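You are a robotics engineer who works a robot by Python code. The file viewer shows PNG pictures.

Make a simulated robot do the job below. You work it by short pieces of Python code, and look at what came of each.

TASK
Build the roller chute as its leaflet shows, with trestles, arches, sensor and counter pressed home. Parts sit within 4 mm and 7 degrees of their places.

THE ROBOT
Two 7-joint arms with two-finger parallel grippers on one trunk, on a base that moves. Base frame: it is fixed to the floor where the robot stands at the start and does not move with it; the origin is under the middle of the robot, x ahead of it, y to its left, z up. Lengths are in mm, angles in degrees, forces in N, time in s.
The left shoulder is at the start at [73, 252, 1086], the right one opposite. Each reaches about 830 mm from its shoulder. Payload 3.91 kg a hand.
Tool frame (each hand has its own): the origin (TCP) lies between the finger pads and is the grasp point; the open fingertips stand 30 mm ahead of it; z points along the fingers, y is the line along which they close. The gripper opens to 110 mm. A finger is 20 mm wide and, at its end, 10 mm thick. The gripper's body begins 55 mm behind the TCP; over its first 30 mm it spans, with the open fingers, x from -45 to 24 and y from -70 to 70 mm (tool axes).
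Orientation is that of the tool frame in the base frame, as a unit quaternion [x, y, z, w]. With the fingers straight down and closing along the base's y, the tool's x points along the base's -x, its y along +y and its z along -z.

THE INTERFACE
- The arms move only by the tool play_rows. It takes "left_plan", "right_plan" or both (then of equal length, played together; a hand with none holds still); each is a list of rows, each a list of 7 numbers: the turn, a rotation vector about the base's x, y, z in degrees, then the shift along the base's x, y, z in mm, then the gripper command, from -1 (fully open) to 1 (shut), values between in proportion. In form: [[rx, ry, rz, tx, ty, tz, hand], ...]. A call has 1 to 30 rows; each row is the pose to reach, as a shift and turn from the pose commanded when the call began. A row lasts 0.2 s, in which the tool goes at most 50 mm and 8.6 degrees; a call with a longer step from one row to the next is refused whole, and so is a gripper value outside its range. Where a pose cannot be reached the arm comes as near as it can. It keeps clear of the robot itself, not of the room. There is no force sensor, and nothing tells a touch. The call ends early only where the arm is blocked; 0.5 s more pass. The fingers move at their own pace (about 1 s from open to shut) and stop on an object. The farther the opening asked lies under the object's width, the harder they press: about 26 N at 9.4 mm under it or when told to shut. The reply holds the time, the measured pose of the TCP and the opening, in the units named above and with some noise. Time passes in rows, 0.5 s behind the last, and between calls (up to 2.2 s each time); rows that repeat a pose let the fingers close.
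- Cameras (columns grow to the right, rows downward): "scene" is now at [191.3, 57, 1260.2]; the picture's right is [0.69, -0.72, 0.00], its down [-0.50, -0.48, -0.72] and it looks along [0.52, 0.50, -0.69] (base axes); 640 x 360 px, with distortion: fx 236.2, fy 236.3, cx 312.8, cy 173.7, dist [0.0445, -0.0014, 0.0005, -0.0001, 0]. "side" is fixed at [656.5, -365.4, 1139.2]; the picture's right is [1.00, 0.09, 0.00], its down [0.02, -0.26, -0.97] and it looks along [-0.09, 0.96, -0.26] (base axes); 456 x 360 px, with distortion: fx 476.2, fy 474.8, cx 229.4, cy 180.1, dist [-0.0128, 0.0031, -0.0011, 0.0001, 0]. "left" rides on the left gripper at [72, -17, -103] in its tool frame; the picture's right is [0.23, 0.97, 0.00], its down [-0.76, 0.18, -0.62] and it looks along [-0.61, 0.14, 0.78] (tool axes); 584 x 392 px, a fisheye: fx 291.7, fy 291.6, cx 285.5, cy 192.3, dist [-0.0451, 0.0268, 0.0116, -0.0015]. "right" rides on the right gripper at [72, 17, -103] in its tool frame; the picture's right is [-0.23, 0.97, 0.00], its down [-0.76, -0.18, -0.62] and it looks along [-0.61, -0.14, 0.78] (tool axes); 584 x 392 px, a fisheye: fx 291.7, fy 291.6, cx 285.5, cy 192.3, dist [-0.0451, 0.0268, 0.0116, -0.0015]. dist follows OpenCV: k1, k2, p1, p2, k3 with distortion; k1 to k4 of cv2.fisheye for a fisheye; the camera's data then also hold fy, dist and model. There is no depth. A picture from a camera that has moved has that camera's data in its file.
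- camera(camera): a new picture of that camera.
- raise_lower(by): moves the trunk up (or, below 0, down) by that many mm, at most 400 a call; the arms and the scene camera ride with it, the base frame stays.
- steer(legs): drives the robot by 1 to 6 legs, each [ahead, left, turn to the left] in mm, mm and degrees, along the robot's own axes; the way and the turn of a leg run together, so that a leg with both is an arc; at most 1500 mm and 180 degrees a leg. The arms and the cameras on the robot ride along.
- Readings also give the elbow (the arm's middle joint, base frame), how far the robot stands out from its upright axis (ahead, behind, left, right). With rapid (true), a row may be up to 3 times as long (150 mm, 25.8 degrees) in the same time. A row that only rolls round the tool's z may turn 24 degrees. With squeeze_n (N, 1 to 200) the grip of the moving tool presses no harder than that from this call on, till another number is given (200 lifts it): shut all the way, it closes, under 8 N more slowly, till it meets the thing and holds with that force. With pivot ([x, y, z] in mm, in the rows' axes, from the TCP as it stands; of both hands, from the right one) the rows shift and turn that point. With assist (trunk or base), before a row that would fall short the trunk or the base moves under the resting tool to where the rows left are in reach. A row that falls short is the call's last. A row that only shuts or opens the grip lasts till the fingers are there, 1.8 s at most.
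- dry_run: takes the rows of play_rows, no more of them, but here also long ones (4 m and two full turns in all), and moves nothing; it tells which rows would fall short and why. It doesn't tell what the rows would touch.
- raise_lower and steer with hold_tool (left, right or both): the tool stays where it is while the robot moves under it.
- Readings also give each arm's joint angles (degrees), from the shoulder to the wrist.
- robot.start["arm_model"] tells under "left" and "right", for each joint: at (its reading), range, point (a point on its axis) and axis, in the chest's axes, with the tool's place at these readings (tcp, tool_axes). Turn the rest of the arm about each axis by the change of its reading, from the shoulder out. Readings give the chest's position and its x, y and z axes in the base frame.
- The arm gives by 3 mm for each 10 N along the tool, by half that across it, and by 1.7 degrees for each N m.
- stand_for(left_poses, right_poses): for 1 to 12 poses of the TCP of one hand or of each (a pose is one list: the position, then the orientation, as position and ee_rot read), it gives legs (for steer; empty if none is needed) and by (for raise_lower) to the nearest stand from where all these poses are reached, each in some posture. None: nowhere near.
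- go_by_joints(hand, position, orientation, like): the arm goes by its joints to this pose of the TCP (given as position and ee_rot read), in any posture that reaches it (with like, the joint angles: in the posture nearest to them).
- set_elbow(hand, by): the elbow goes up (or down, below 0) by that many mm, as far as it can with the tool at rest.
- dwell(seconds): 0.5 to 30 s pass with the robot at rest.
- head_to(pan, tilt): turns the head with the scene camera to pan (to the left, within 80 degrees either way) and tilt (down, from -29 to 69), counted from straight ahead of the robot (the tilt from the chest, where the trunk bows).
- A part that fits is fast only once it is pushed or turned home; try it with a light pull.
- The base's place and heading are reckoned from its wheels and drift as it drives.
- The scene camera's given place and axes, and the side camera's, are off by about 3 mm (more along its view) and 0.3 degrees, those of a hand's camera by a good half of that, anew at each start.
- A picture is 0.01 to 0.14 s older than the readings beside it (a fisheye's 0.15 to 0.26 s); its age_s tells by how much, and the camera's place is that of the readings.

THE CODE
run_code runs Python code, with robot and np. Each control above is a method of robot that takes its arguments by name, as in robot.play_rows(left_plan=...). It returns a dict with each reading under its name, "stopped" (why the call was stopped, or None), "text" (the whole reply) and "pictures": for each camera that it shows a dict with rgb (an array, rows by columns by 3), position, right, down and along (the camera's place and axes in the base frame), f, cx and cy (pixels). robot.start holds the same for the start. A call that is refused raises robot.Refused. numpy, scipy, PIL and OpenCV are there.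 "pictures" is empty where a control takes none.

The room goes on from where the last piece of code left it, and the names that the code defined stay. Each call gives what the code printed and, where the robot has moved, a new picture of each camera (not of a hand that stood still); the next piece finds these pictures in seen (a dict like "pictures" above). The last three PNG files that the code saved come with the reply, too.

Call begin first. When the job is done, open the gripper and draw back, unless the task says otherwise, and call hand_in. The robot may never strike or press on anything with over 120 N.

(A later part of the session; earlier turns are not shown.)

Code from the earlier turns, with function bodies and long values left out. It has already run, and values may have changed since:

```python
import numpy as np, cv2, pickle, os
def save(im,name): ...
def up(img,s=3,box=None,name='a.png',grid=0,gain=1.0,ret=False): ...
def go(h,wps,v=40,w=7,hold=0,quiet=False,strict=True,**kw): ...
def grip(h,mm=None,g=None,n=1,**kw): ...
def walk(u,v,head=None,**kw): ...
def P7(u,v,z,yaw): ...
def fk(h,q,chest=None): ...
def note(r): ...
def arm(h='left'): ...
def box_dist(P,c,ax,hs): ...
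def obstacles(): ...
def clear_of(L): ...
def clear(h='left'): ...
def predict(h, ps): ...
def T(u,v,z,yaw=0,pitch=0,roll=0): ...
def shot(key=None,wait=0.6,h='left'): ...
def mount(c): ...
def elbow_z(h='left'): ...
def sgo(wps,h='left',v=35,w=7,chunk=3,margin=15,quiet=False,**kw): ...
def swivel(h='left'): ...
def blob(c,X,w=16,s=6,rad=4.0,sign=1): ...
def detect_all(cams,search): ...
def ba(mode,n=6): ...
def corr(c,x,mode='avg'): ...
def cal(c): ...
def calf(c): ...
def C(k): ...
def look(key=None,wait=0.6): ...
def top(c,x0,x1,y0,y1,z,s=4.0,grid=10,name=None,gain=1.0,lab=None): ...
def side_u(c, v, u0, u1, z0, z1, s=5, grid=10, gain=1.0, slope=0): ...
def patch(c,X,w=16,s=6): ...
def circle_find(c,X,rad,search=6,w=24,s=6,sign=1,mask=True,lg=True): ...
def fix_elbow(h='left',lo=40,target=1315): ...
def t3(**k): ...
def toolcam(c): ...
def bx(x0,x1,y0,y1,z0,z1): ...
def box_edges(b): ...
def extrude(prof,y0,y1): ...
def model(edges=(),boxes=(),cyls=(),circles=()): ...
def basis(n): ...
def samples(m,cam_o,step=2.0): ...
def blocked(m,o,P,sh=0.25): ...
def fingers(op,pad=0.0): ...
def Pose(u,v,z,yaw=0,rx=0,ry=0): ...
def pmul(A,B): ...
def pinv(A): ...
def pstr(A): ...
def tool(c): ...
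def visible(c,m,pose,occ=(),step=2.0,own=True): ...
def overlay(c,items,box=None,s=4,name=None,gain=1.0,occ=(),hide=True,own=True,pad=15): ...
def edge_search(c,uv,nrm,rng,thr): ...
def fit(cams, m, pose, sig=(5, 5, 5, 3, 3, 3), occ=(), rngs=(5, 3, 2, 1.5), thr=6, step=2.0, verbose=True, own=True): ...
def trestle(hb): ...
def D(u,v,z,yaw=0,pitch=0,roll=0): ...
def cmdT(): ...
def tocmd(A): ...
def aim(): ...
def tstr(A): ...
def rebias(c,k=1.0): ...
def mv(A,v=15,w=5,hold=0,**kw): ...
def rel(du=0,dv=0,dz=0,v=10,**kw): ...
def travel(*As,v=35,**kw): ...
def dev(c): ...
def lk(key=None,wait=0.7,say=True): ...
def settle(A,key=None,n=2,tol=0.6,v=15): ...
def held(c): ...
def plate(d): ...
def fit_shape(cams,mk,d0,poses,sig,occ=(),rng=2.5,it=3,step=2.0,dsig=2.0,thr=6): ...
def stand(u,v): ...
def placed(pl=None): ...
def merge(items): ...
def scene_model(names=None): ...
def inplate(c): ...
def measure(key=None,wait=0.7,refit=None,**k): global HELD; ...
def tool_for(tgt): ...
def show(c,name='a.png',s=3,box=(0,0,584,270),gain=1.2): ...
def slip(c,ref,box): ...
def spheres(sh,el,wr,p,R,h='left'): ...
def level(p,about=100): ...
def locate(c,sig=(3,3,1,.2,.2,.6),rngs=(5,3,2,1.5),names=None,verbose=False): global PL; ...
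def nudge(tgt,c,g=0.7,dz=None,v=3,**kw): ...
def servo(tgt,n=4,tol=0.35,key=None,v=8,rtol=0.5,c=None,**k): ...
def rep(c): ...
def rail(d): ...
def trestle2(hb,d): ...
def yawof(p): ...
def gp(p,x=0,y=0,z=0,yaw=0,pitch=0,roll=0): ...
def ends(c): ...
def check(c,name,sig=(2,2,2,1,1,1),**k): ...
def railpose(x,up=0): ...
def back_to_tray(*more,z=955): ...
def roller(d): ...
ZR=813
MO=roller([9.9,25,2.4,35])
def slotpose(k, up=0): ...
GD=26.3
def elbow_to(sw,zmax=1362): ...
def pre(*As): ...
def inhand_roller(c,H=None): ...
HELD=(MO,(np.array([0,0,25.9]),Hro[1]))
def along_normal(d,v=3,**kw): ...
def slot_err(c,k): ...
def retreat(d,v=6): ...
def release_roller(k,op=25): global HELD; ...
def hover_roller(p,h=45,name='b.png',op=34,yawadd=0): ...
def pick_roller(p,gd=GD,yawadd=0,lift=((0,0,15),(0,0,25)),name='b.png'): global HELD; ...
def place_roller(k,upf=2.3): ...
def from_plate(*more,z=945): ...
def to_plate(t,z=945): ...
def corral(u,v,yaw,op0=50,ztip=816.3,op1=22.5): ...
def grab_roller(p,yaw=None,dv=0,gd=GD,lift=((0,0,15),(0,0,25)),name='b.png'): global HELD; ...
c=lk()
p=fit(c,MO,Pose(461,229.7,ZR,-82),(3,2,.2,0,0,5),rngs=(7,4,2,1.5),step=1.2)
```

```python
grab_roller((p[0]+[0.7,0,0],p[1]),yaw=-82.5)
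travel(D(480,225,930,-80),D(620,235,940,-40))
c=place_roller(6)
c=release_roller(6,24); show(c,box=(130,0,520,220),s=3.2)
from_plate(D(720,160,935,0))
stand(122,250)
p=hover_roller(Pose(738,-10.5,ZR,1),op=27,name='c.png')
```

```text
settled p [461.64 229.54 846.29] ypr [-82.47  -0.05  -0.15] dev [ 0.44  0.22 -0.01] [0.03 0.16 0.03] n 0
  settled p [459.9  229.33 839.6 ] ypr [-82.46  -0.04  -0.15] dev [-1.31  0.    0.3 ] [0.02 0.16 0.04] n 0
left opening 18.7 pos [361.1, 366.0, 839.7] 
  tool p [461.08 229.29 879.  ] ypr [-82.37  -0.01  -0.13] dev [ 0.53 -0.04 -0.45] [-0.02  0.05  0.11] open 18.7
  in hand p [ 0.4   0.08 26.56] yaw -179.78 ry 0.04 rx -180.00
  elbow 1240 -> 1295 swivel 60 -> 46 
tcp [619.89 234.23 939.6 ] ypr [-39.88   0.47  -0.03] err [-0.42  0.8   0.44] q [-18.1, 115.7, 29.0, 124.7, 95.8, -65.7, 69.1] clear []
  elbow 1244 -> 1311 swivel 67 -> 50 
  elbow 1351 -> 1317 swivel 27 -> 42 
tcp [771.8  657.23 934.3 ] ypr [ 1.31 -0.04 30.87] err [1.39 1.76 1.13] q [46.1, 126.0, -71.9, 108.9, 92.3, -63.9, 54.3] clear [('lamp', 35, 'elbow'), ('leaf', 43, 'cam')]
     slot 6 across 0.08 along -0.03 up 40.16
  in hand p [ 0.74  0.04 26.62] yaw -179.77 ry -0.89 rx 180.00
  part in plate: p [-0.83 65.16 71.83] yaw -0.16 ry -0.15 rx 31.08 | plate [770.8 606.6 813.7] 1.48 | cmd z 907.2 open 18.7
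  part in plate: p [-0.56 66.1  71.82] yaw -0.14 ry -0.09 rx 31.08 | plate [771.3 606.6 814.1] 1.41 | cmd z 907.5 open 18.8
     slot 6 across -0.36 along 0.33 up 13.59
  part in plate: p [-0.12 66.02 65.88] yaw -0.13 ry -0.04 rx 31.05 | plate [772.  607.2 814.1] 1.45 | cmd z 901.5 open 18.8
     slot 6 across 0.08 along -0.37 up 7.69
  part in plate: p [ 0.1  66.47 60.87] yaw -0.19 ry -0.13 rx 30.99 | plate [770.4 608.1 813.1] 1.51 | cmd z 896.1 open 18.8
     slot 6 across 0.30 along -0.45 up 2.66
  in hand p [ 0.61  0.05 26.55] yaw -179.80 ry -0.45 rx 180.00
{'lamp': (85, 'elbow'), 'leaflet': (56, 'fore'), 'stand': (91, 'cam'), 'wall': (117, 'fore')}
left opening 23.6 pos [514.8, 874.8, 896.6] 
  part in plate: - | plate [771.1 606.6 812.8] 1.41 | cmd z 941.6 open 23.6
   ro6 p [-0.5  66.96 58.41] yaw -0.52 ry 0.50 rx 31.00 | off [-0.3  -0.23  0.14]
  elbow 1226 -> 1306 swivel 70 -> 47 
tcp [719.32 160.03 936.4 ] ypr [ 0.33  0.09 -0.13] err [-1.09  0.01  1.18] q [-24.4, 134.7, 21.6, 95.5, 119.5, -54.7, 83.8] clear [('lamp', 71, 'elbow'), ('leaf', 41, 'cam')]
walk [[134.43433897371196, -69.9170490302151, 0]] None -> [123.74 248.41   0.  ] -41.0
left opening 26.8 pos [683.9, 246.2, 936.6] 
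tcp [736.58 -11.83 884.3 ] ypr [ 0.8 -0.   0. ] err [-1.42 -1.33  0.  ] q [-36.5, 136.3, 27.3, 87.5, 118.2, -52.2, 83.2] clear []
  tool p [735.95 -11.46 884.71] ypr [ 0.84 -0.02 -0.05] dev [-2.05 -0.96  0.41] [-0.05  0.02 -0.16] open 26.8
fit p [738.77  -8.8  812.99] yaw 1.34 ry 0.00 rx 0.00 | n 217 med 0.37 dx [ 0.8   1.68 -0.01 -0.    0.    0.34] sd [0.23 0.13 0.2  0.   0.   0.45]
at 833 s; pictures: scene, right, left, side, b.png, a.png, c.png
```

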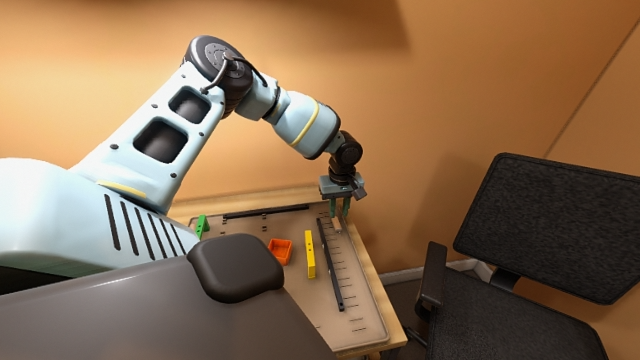

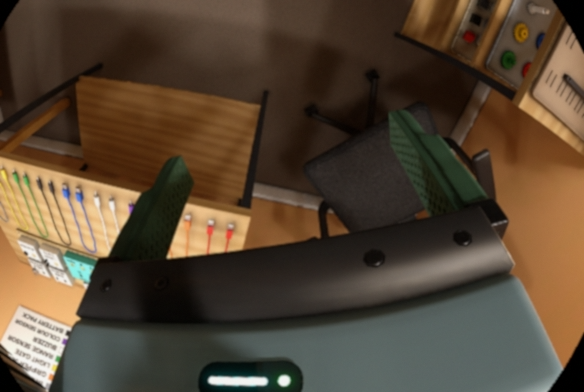

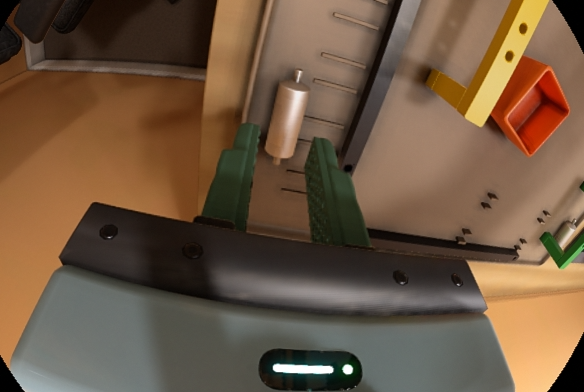

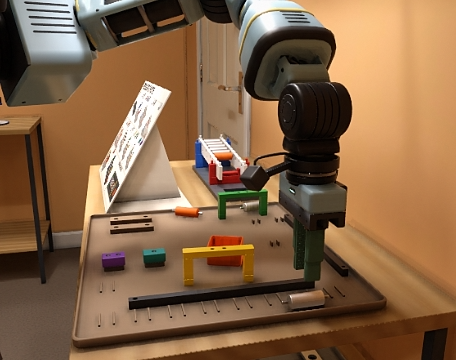

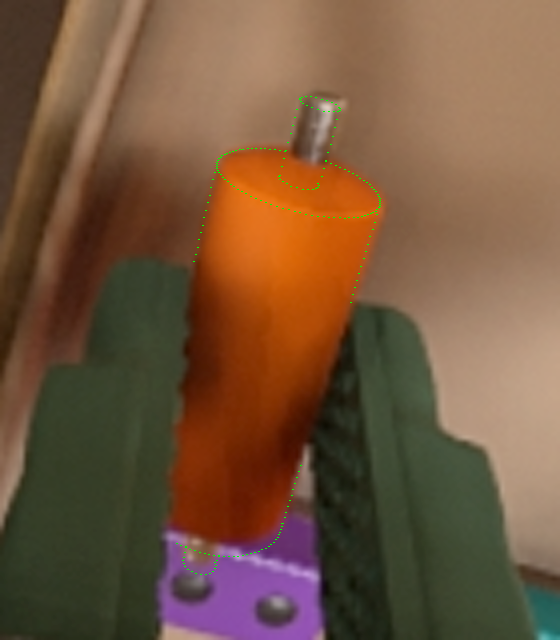

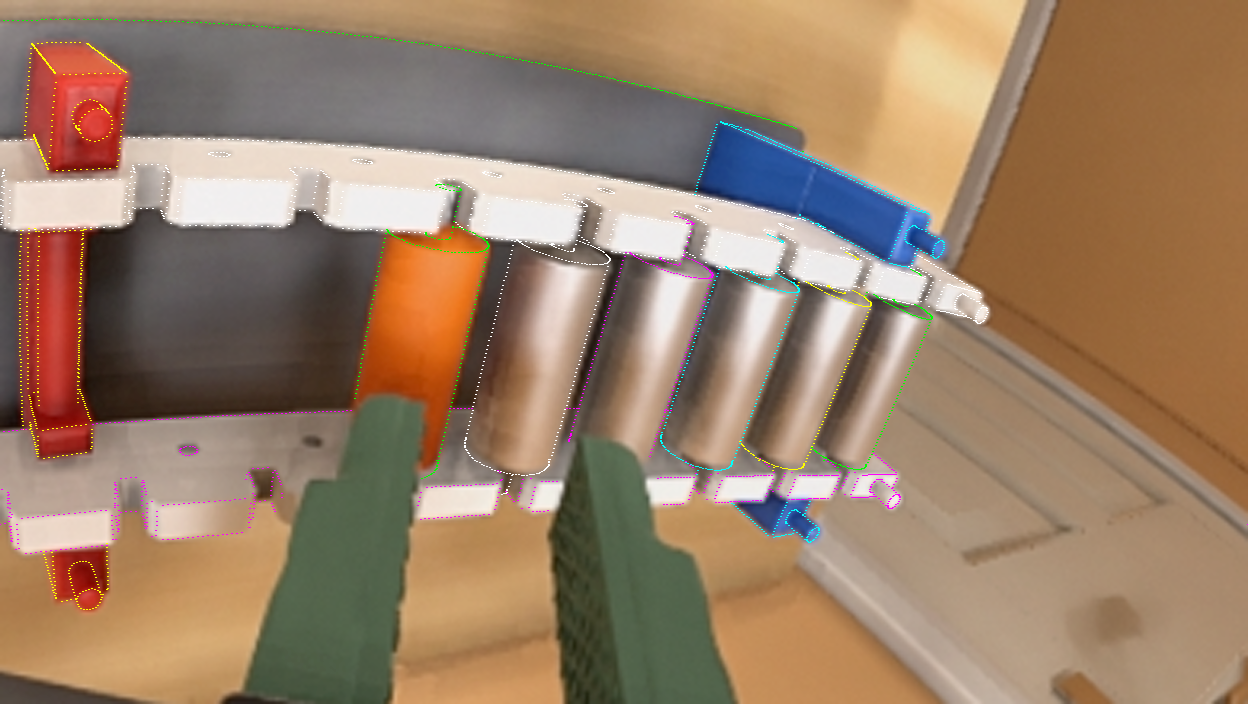

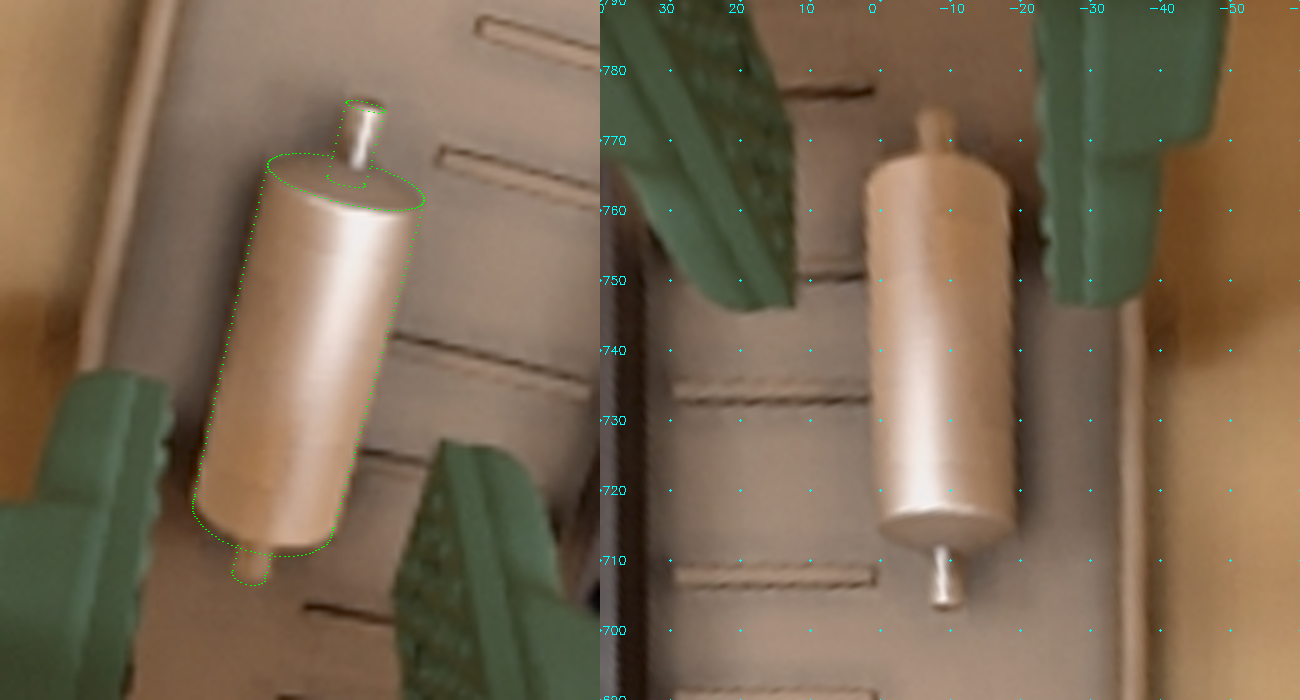

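```python
import inspect
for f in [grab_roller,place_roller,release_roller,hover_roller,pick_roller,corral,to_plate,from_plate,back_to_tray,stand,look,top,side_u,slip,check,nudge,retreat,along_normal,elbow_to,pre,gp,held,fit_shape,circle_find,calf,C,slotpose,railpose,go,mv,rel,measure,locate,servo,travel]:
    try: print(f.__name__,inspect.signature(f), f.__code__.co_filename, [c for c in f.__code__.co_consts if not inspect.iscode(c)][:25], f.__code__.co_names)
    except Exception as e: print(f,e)
```

```text
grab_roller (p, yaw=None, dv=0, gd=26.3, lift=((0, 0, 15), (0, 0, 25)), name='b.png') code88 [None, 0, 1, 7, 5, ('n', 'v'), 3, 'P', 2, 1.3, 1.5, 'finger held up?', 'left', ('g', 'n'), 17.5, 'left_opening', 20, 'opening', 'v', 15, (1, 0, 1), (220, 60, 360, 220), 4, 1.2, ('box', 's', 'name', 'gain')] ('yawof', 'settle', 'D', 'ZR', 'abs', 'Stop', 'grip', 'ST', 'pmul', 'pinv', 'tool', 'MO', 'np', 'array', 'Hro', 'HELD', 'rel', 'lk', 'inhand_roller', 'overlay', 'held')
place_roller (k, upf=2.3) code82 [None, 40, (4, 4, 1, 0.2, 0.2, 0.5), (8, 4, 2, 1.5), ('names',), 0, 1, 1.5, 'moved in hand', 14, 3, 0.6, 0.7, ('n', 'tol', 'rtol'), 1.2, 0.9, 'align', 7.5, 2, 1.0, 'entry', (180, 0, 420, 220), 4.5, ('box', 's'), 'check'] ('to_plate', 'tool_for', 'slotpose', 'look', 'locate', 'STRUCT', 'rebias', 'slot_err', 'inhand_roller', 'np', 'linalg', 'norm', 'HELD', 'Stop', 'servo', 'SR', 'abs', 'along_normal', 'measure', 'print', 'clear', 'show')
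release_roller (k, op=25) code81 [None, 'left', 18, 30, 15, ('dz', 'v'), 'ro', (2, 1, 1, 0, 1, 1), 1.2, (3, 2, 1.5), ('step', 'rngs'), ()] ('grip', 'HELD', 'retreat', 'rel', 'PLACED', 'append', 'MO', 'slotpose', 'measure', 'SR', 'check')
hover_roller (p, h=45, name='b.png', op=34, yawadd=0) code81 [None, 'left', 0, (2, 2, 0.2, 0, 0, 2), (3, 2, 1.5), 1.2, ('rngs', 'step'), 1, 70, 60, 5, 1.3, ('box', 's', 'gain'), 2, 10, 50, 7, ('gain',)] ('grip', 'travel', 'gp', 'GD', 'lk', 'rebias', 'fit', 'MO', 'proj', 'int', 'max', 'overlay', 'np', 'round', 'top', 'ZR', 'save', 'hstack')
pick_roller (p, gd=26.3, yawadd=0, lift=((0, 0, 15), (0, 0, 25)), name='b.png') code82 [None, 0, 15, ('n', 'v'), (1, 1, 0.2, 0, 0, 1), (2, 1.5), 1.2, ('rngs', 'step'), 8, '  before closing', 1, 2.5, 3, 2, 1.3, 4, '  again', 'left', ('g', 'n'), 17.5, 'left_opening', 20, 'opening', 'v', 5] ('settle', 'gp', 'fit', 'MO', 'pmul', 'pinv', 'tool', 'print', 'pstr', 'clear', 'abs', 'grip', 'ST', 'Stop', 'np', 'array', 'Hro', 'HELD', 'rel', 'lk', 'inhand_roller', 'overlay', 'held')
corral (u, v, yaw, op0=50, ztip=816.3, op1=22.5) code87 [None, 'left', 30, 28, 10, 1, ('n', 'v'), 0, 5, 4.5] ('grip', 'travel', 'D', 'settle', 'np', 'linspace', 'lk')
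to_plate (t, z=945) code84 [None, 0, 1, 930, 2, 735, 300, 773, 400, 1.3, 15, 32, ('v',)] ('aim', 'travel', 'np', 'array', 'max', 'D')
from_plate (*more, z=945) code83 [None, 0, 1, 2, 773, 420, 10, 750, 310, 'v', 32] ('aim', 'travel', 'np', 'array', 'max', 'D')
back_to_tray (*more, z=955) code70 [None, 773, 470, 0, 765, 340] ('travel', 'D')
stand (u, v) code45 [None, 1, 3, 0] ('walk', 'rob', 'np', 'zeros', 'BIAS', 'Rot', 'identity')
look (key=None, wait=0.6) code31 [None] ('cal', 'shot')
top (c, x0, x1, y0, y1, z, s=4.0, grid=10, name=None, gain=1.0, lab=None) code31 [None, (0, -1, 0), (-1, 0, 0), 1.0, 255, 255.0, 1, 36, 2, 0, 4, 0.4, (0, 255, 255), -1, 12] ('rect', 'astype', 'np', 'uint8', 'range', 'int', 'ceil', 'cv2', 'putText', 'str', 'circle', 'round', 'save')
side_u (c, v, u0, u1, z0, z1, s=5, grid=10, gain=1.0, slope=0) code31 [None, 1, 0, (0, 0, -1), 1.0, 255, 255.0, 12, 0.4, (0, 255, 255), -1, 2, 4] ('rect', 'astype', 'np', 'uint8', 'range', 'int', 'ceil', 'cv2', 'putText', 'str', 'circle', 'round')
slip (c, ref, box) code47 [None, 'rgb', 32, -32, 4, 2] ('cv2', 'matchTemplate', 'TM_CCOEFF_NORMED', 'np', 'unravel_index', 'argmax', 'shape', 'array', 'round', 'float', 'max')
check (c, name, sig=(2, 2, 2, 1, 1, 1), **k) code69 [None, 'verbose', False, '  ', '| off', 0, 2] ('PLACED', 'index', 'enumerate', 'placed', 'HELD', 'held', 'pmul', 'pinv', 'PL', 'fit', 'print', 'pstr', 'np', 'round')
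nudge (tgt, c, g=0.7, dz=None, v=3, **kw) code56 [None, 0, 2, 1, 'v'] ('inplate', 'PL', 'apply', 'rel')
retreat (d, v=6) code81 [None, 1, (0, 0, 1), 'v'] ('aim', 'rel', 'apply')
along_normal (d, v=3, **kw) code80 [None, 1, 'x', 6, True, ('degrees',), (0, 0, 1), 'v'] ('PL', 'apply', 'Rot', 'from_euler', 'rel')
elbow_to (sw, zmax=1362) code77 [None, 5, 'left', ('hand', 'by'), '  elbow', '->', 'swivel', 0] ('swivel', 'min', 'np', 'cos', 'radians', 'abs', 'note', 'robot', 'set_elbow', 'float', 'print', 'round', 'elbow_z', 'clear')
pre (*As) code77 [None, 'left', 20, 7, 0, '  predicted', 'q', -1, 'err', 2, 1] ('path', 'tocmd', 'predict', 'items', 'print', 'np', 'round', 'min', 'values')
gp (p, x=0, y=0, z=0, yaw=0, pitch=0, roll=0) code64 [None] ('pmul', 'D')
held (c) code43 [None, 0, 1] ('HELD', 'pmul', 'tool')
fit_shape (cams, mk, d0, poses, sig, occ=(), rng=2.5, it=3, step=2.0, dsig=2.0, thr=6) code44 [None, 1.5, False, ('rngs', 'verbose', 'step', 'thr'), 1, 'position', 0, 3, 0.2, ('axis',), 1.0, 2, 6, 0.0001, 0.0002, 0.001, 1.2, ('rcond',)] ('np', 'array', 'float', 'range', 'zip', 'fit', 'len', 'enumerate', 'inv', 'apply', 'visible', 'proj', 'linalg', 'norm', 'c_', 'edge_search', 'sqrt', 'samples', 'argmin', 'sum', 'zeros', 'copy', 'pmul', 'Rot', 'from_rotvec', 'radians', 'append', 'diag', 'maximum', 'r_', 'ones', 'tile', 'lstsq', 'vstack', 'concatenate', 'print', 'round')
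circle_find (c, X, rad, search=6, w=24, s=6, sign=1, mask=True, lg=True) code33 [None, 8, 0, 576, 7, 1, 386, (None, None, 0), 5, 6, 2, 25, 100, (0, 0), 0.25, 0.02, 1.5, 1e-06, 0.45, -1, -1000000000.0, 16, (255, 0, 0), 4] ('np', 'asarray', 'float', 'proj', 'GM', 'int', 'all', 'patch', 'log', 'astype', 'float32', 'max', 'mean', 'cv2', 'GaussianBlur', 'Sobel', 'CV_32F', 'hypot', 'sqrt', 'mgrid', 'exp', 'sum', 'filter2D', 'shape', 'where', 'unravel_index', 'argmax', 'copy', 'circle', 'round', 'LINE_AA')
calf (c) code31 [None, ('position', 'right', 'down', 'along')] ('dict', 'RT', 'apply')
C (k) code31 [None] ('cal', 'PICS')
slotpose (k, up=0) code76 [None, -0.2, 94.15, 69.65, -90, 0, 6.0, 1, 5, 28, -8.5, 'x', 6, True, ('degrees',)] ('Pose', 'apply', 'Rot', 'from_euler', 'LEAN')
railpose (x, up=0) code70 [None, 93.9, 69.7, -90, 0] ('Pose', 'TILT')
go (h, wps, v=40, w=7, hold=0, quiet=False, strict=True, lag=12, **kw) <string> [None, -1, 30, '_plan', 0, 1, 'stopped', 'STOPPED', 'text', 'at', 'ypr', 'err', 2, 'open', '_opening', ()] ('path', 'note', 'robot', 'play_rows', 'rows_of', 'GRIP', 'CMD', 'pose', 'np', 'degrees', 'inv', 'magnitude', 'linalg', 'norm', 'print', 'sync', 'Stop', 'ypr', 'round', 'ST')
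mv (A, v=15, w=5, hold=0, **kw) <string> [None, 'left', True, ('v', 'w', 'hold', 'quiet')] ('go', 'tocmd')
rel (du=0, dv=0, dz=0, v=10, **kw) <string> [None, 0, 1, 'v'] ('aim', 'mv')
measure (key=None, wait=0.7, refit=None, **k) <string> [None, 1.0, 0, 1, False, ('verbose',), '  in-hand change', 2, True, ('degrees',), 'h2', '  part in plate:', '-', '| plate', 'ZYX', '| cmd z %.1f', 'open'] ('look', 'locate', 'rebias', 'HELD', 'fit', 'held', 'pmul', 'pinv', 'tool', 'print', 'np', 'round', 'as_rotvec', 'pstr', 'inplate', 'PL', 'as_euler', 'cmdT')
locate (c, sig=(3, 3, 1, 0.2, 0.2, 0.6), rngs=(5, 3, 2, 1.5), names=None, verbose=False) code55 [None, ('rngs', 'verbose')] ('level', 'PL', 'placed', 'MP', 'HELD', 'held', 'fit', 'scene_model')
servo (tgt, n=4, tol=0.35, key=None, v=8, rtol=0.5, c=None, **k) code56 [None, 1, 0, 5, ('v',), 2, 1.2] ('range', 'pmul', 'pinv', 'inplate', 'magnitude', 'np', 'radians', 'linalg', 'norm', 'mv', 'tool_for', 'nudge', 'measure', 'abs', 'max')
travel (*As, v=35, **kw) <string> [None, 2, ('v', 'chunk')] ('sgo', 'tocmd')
at 833 s; pictures: none, as the robot has not moved
```

```python
print(pstr(p),HELD); print(tstr(aim()))
c=settle(gp(p,0,1,GD+18),n=0,v=14); grab_roller(p,dv=0.8)
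```

```text
p [738.77  -8.8  812.99] yaw 1.34 ry 0.00 rx 0.00 None
p [735.95 -11.46 884.71] ypr [ 0.84 -0.02 -0.05]
  settled p [738.55  -7.09 855.93] ypr [1.27 0.02 0.01] dev [-0.19  0.72 -1.36] [ 0.01 -0.02 -0.07] n 0
  settled p [738.07  -7.87 847.21] ypr [ 1.28  0.03 -0.06] dev [-0.7   0.14  0.91] [-0.06 -0.03 -0.06] n 1
  settled p [738.84  -7.13 837.94] ypr [ 1.32  0.01 -0.05] dev [ 0.06  0.87 -1.36] [-0.05 -0.01 -0.02] n 0
  settled p [738.47  -8.37 840.2 ] ypr [ 1.28  0.01 -0.02] dev [-0.3  -0.37  0.9 ] [-0.02 -0.01 -0.05] n 0
left opening 18.5 pos [701.4, 232.7, 840.0] 
  tool p [737.82  -9.06 878.7 ] ypr [ 1.86 -0.05 -0.03] dev [-0.8  -0.88 -1.05] [-0.02  0.05  0.55] open 18.5
  in hand p [-0.95  0.09 27.2 ] yaw -179.95 ry -0.14 rx 180.00
at 844 s; pictures: scene, left, side, b.png
```

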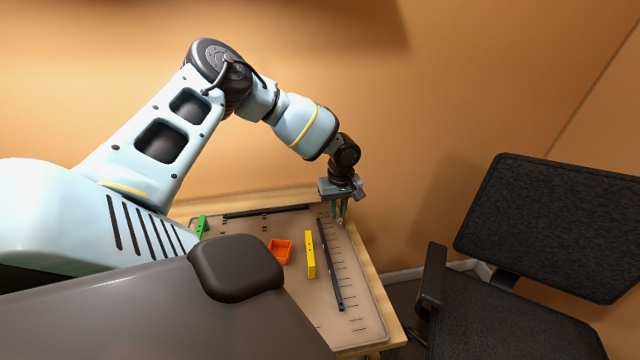

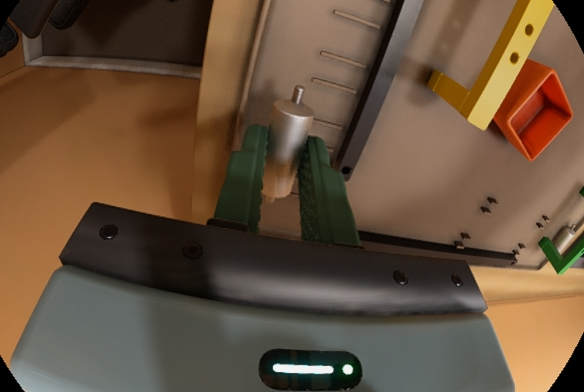

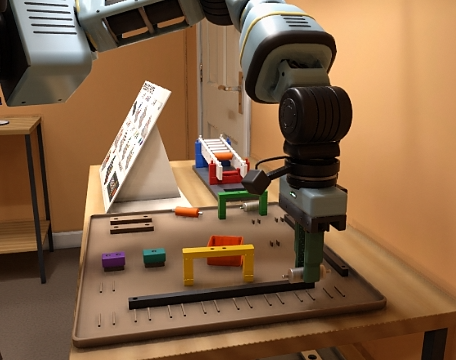

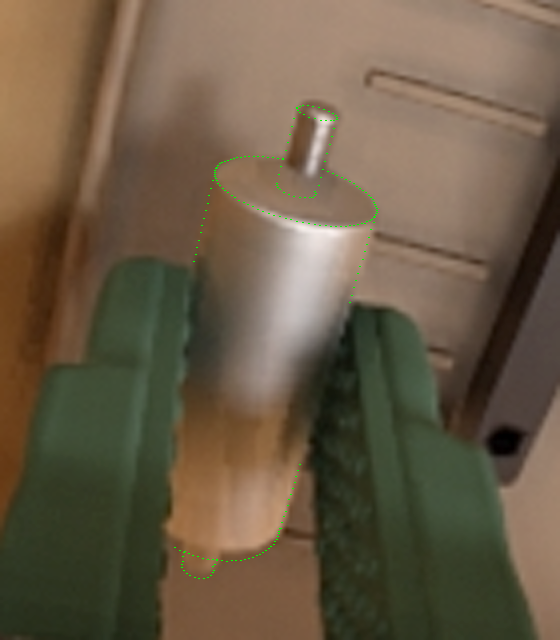

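```python
travel(D(738,-5,930,0),D(700,60,940,0)); stand(122,401); c=place_roller(7)
```

```text
elbow 1248 -> 1278 swivel 45 -> 31 
tcp [699.56  59.09 940.3 ] ypr [0.44 0.15 0.21] err [-1.93 -1.51 -0.27] q [-14.5, 129.2, 14.9, 108.4, 112.9, -53.9, 90.2] clear [('lamp', 71, 'elbow')]
walk [[-132.94754737876164, 75.0973838881315, 0]] None -> [119.23 402.27   0.  ] -40.8
  elbow 1350 -> 1314 swivel 26 -> 41 
tcp [770.91 629.32 929.2 ] ypr [ 1.06  0.01 30.87] err [ 1.23  1.25 -2.01] q [48.0, 123.6, -68.3, 111.4, 90.2, -69.0, 59.2] clear [('lamp', 35, 'elbow'), ('leaf', 41, 'cam')]
     slot 7 across 0.28 along -1.70 up 39.04
  in hand p [-0.81  0.09 27.02] yaw -179.96 ry -0.93 rx 180.00
  part in plate: p [-0.87 38.23 70.58] yaw 0.21 ry 0.23 rx 31.07 | plate [771.  608.8 813.6] 1.55 | cmd z 906.5 open 18.5
  part in plate: p [-0.78 38.13 69.03] yaw 0.21 ry 0.19 rx 31.08 | plate [770.7 609.  813.3] 1.49 | cmd z 905.1 open 18.5
     slot 7 across -0.58 along 0.22 up 13.74
  part in plate: p [-0.4  38.93 62.4 ] yaw 0.24 ry 0.29 rx 31.07 | plate [771.6 608.3 813.4] 1.53 | cmd z 898.9 open 18.5
     slot 7 across -0.20 along 0.33 up 7.07
  part in plate: p [-0.2  39.08 58.07] yaw 0.19 ry 0.16 rx 31.10 | plate [770.9 609.4 813.9] 1.56 | cmd z 894.2 open 18.5
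     slot 7 across -0.00 along 0.02 up 2.74
  in hand p [-0.99  0.12 27.01] yaw -179.95 ry -0.95 rx 180.00
{'lamp': (93, 'elbow'), 'leaflet': (57, 'fore'), 'stand': (90, 'cam'), 'wall': (116, 'fore')}
at 865 s; pictures: scene, right, left, side, a.png
```

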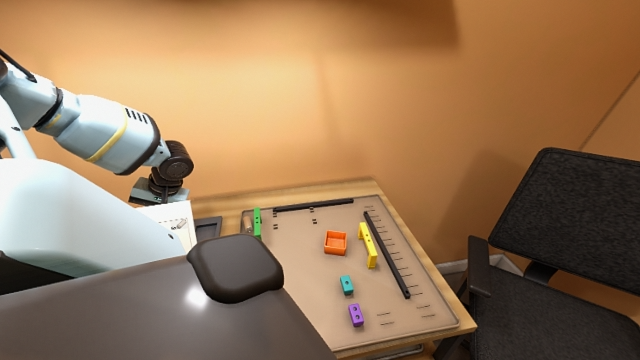

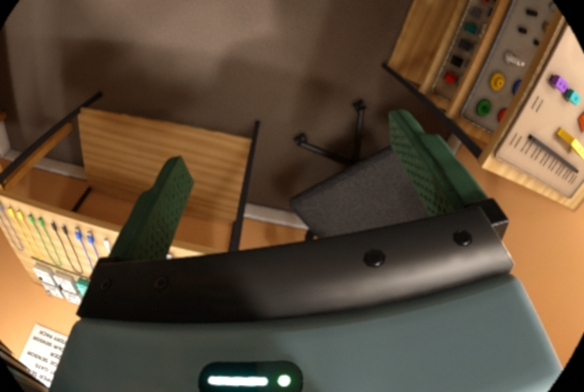

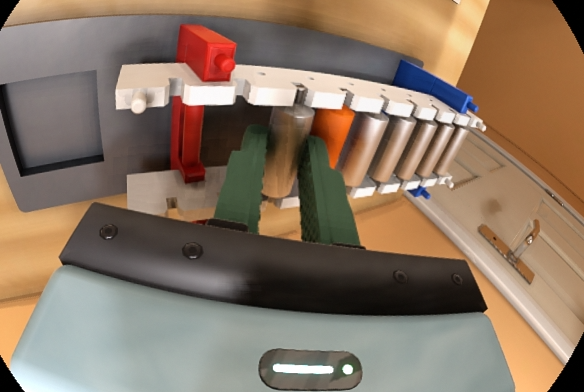

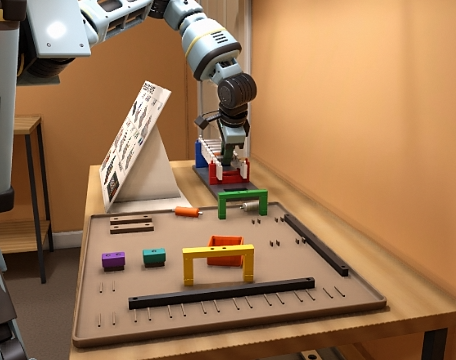

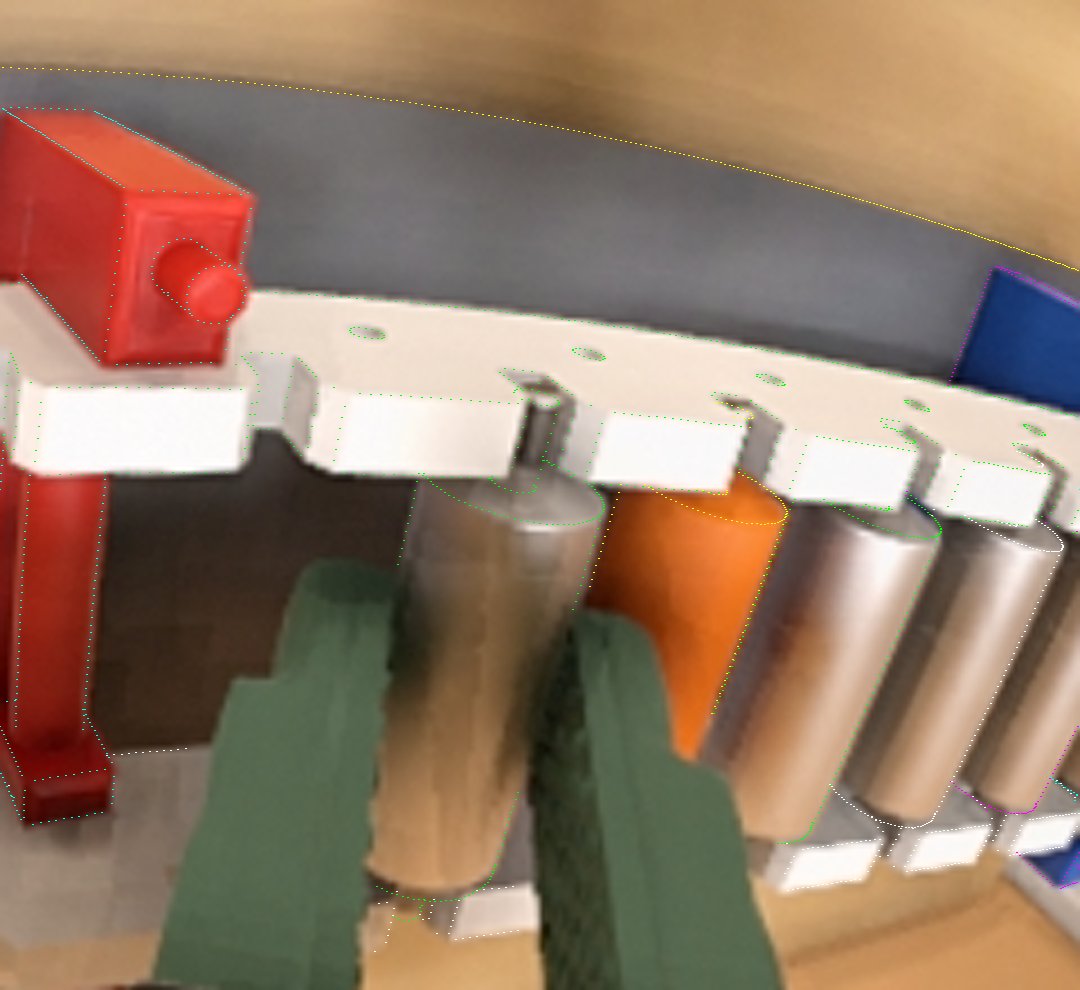

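```python
c=release_roller(7,24); show(c)
```

```text
left opening 23.8 pos [522.8, 849.0, 893.1] 
  part in plate: - | plate [771.4 608.  812.8] 1.5 | cmd z 939.6 open 23.8
   ro7 p [-0.48 39.55 55.8 ] yaw -0.14 ry 0.27 rx 31.00 | off [-0.28  0.2   0.45]
at 868 s; pictures: scene, left, side, a.png
```

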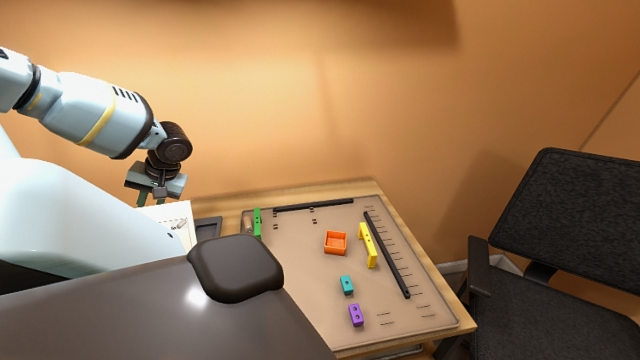

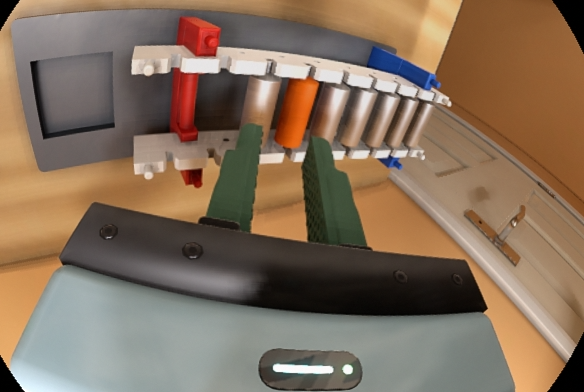

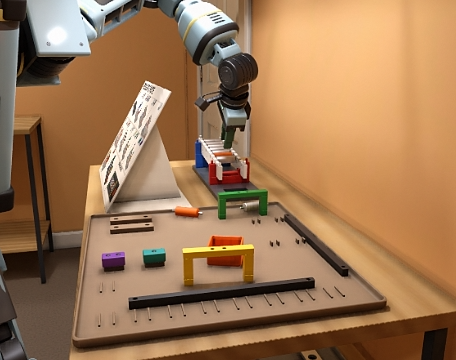

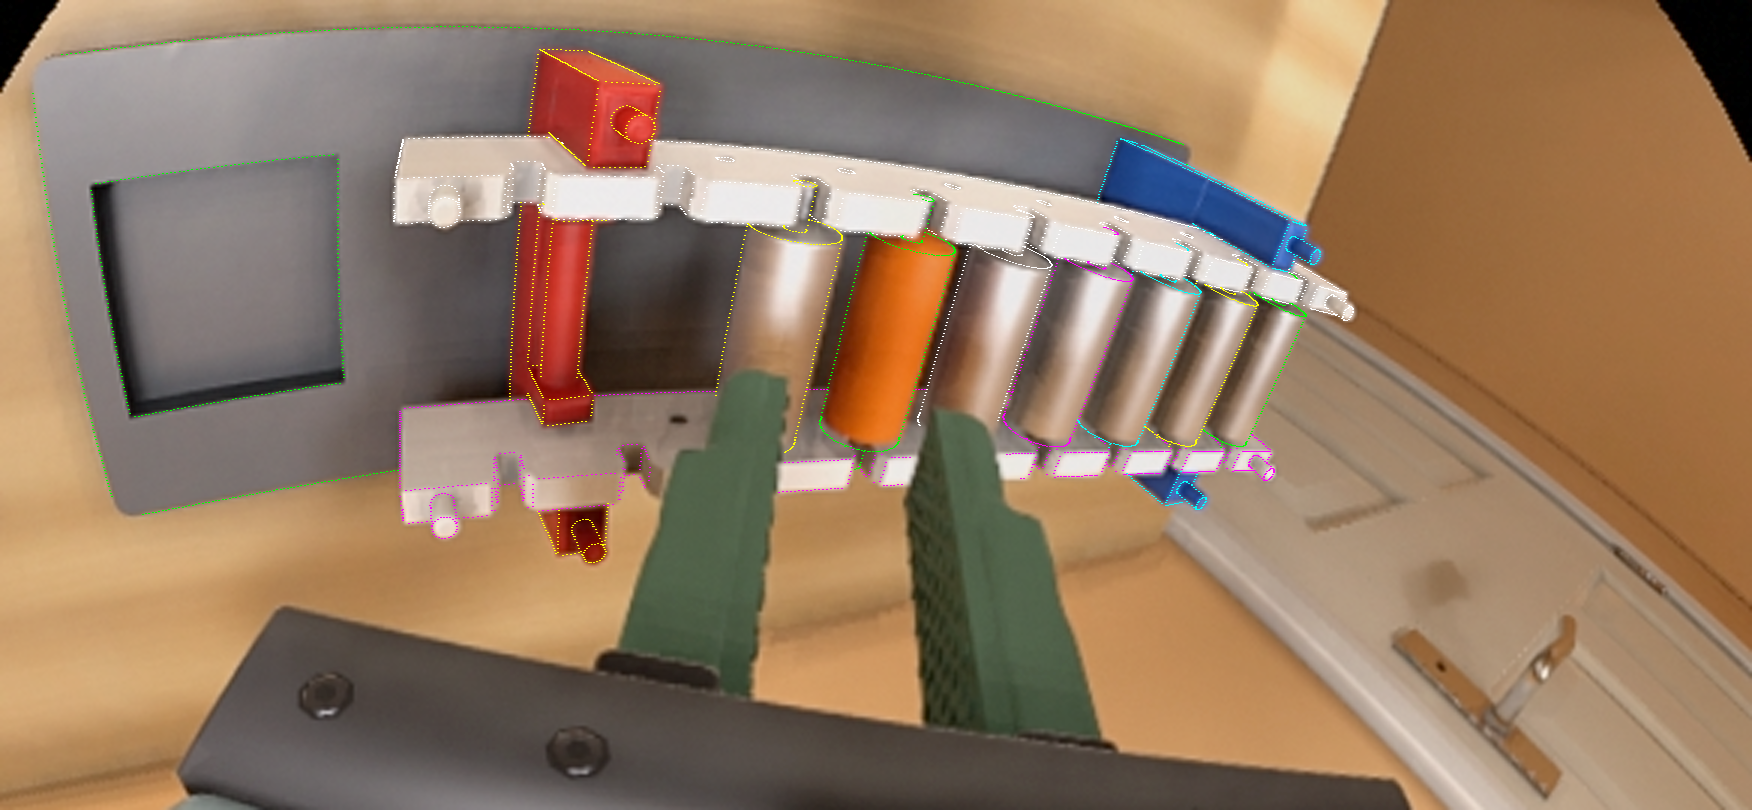

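```python
travel(D(773,520,950,0,0,10),D(773,400,945,0)); c=lk('ga1'); rebias(c)
travel(D(750,370,925,0)); c2=lk('ga2'); rebias(c2)
a=top(c,670,870,320,450,813,s=5); b=top(c2,670,870,320,450,813,s=5); save(np.hstack([a,b]),'a.png'); up(c2,3,(0,0,584,300),'b.png')
```

```text
tcp [772.5  400.25 944.6 ] ypr [ 0.33  0.09 -0.13] err [-0.95  0.72 -0.65] q [54.8, 107.7, -46.7, 111.3, 99.2, -70.0, 68.7] clear [('leaf', 40, 'cam')]
  tool p [772.49 400.61 944.78] ypr [ 0.32  0.08 -0.1 ] dev [-0.51  0.61 -0.22] [-0.1  -0.08  0.32] open 23.8
  elbow 1235 -> 1308 swivel 68 -> 48 
tcp [749.82 368.59 924.9 ] ypr [-0.26 -0.23  0.04] err [-1.14 -0.34 -0.57] q [21.5, 118.0, -27.1, 114.3, 107.9, -52.5, 71.7] clear [('lamp', 78, 'elbow'), ('leaf', 73, 'fore')]
  tool p [749.25 369.67 925.22] ypr [-0.21 -0.46 -0.11] dev [-0.75 -0.33  0.22] [-0.11  0.46 -0.21] open 23.8
at 875 s; pictures: scene, left, side, a.png, b.png
```

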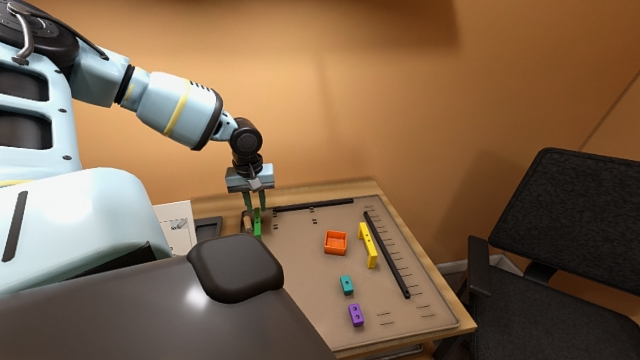

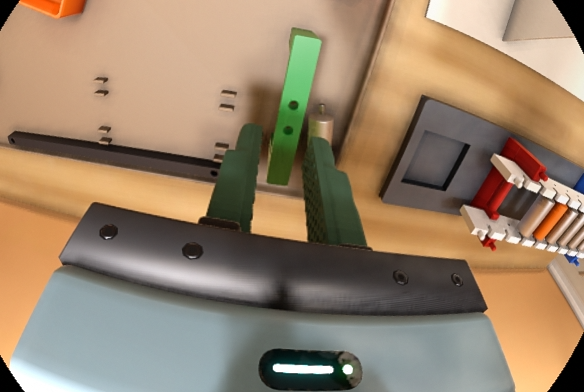

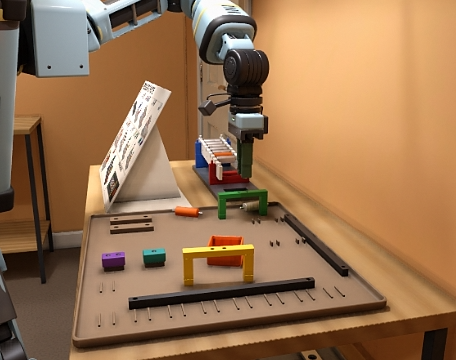

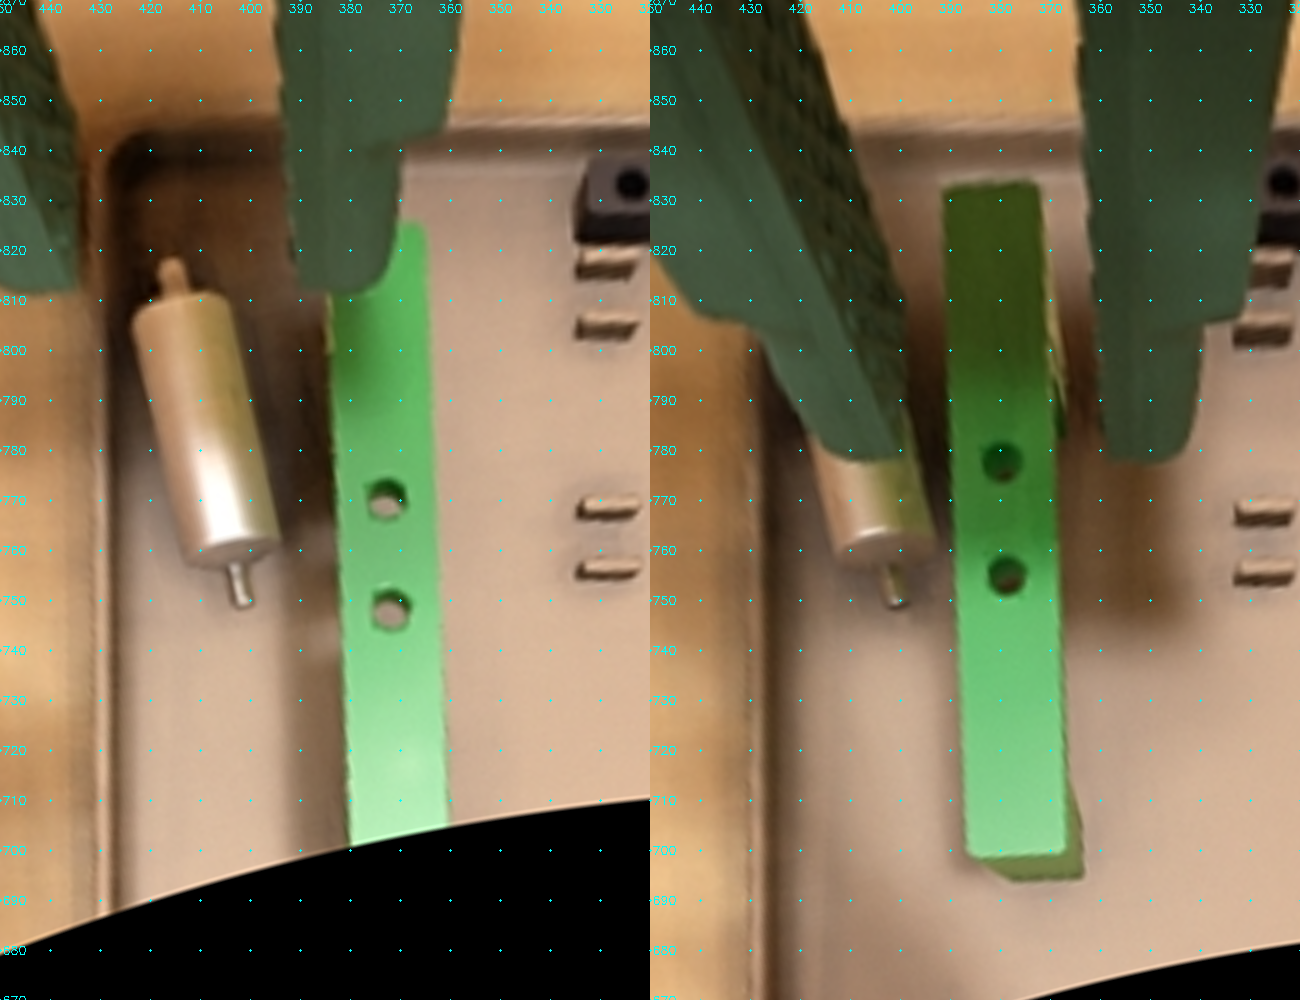

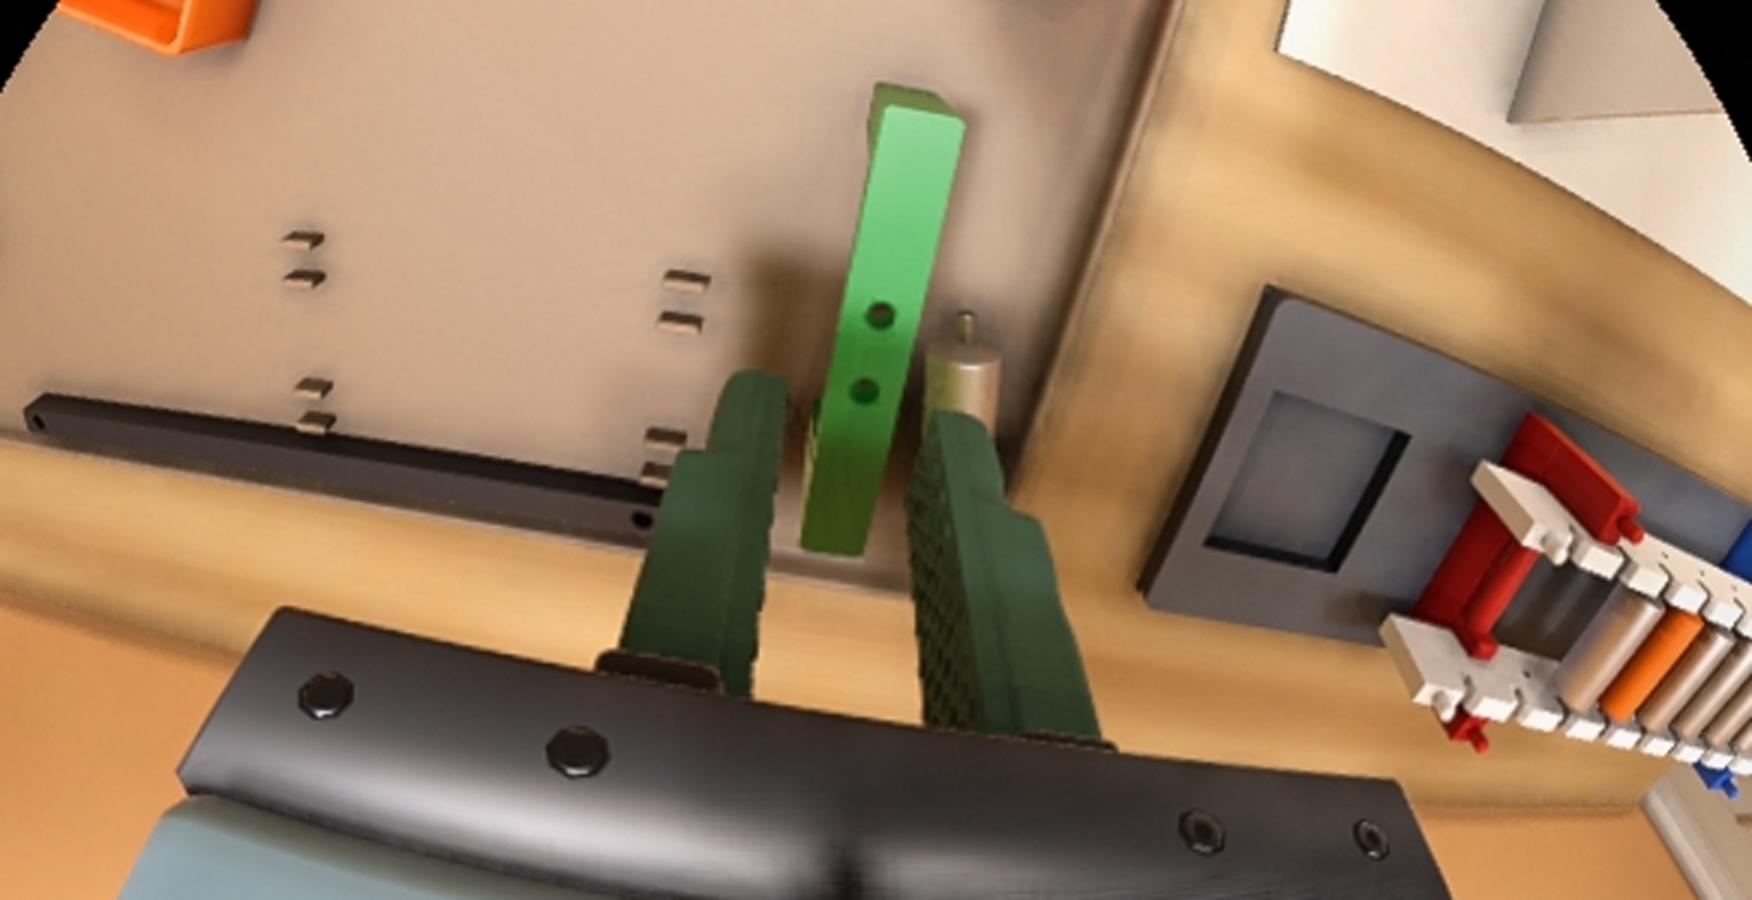

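```python
grip('left',60)
travel(D(750,280,925,0,0,20)); c3=lk('ga3'); rebias(c3)
travel(D(730,300,905,0,0,30)); c4=lk('ga4'); rebias(c4)
a=side_u(c3,364,680,820,795,870,s=8,gain=1.2); b=side_u(c4,364,680,820,795,870,s=8,gain=1.2); save(np.vstack([a,b]),'a.png'); up(c4,3,(0,0,584,300),'b.png')
```

```text
left opening 59.7 pos [590.1, 591.9, 925.1] 
tcp [750.58 279.12 925.2 ] ypr [-0.04  0.45 20.24] err [-1.14 -0.14 -0.05] q [-20.0, 130.6, 12.0, 98.0, 114.4, -70.0, 80.6] clear []
  tool p [750.85 280.25 924.94] ypr [ 0.05  0.45 20.06] dev [ 0.85  0.25 -0.06] [ 0.06 -0.45  0.05] open 59.7
tcp [730.65 301.17 904.8 ] ypr [-0.2   0.04 30.18] err [-0.22  2.16 -0.51] q [-25.0, 134.0, 12.0, 99.5, 114.3, -73.8, 84.1] clear []
  tool p [730.28 300.6  905.33] ypr [-0.08 -0.05 30.05] dev [0.28 0.6  0.33] [ 0.05  0.05 -0.08] open 59.7
at 880 s; pictures: scene, left, side, a.png, b.png
```

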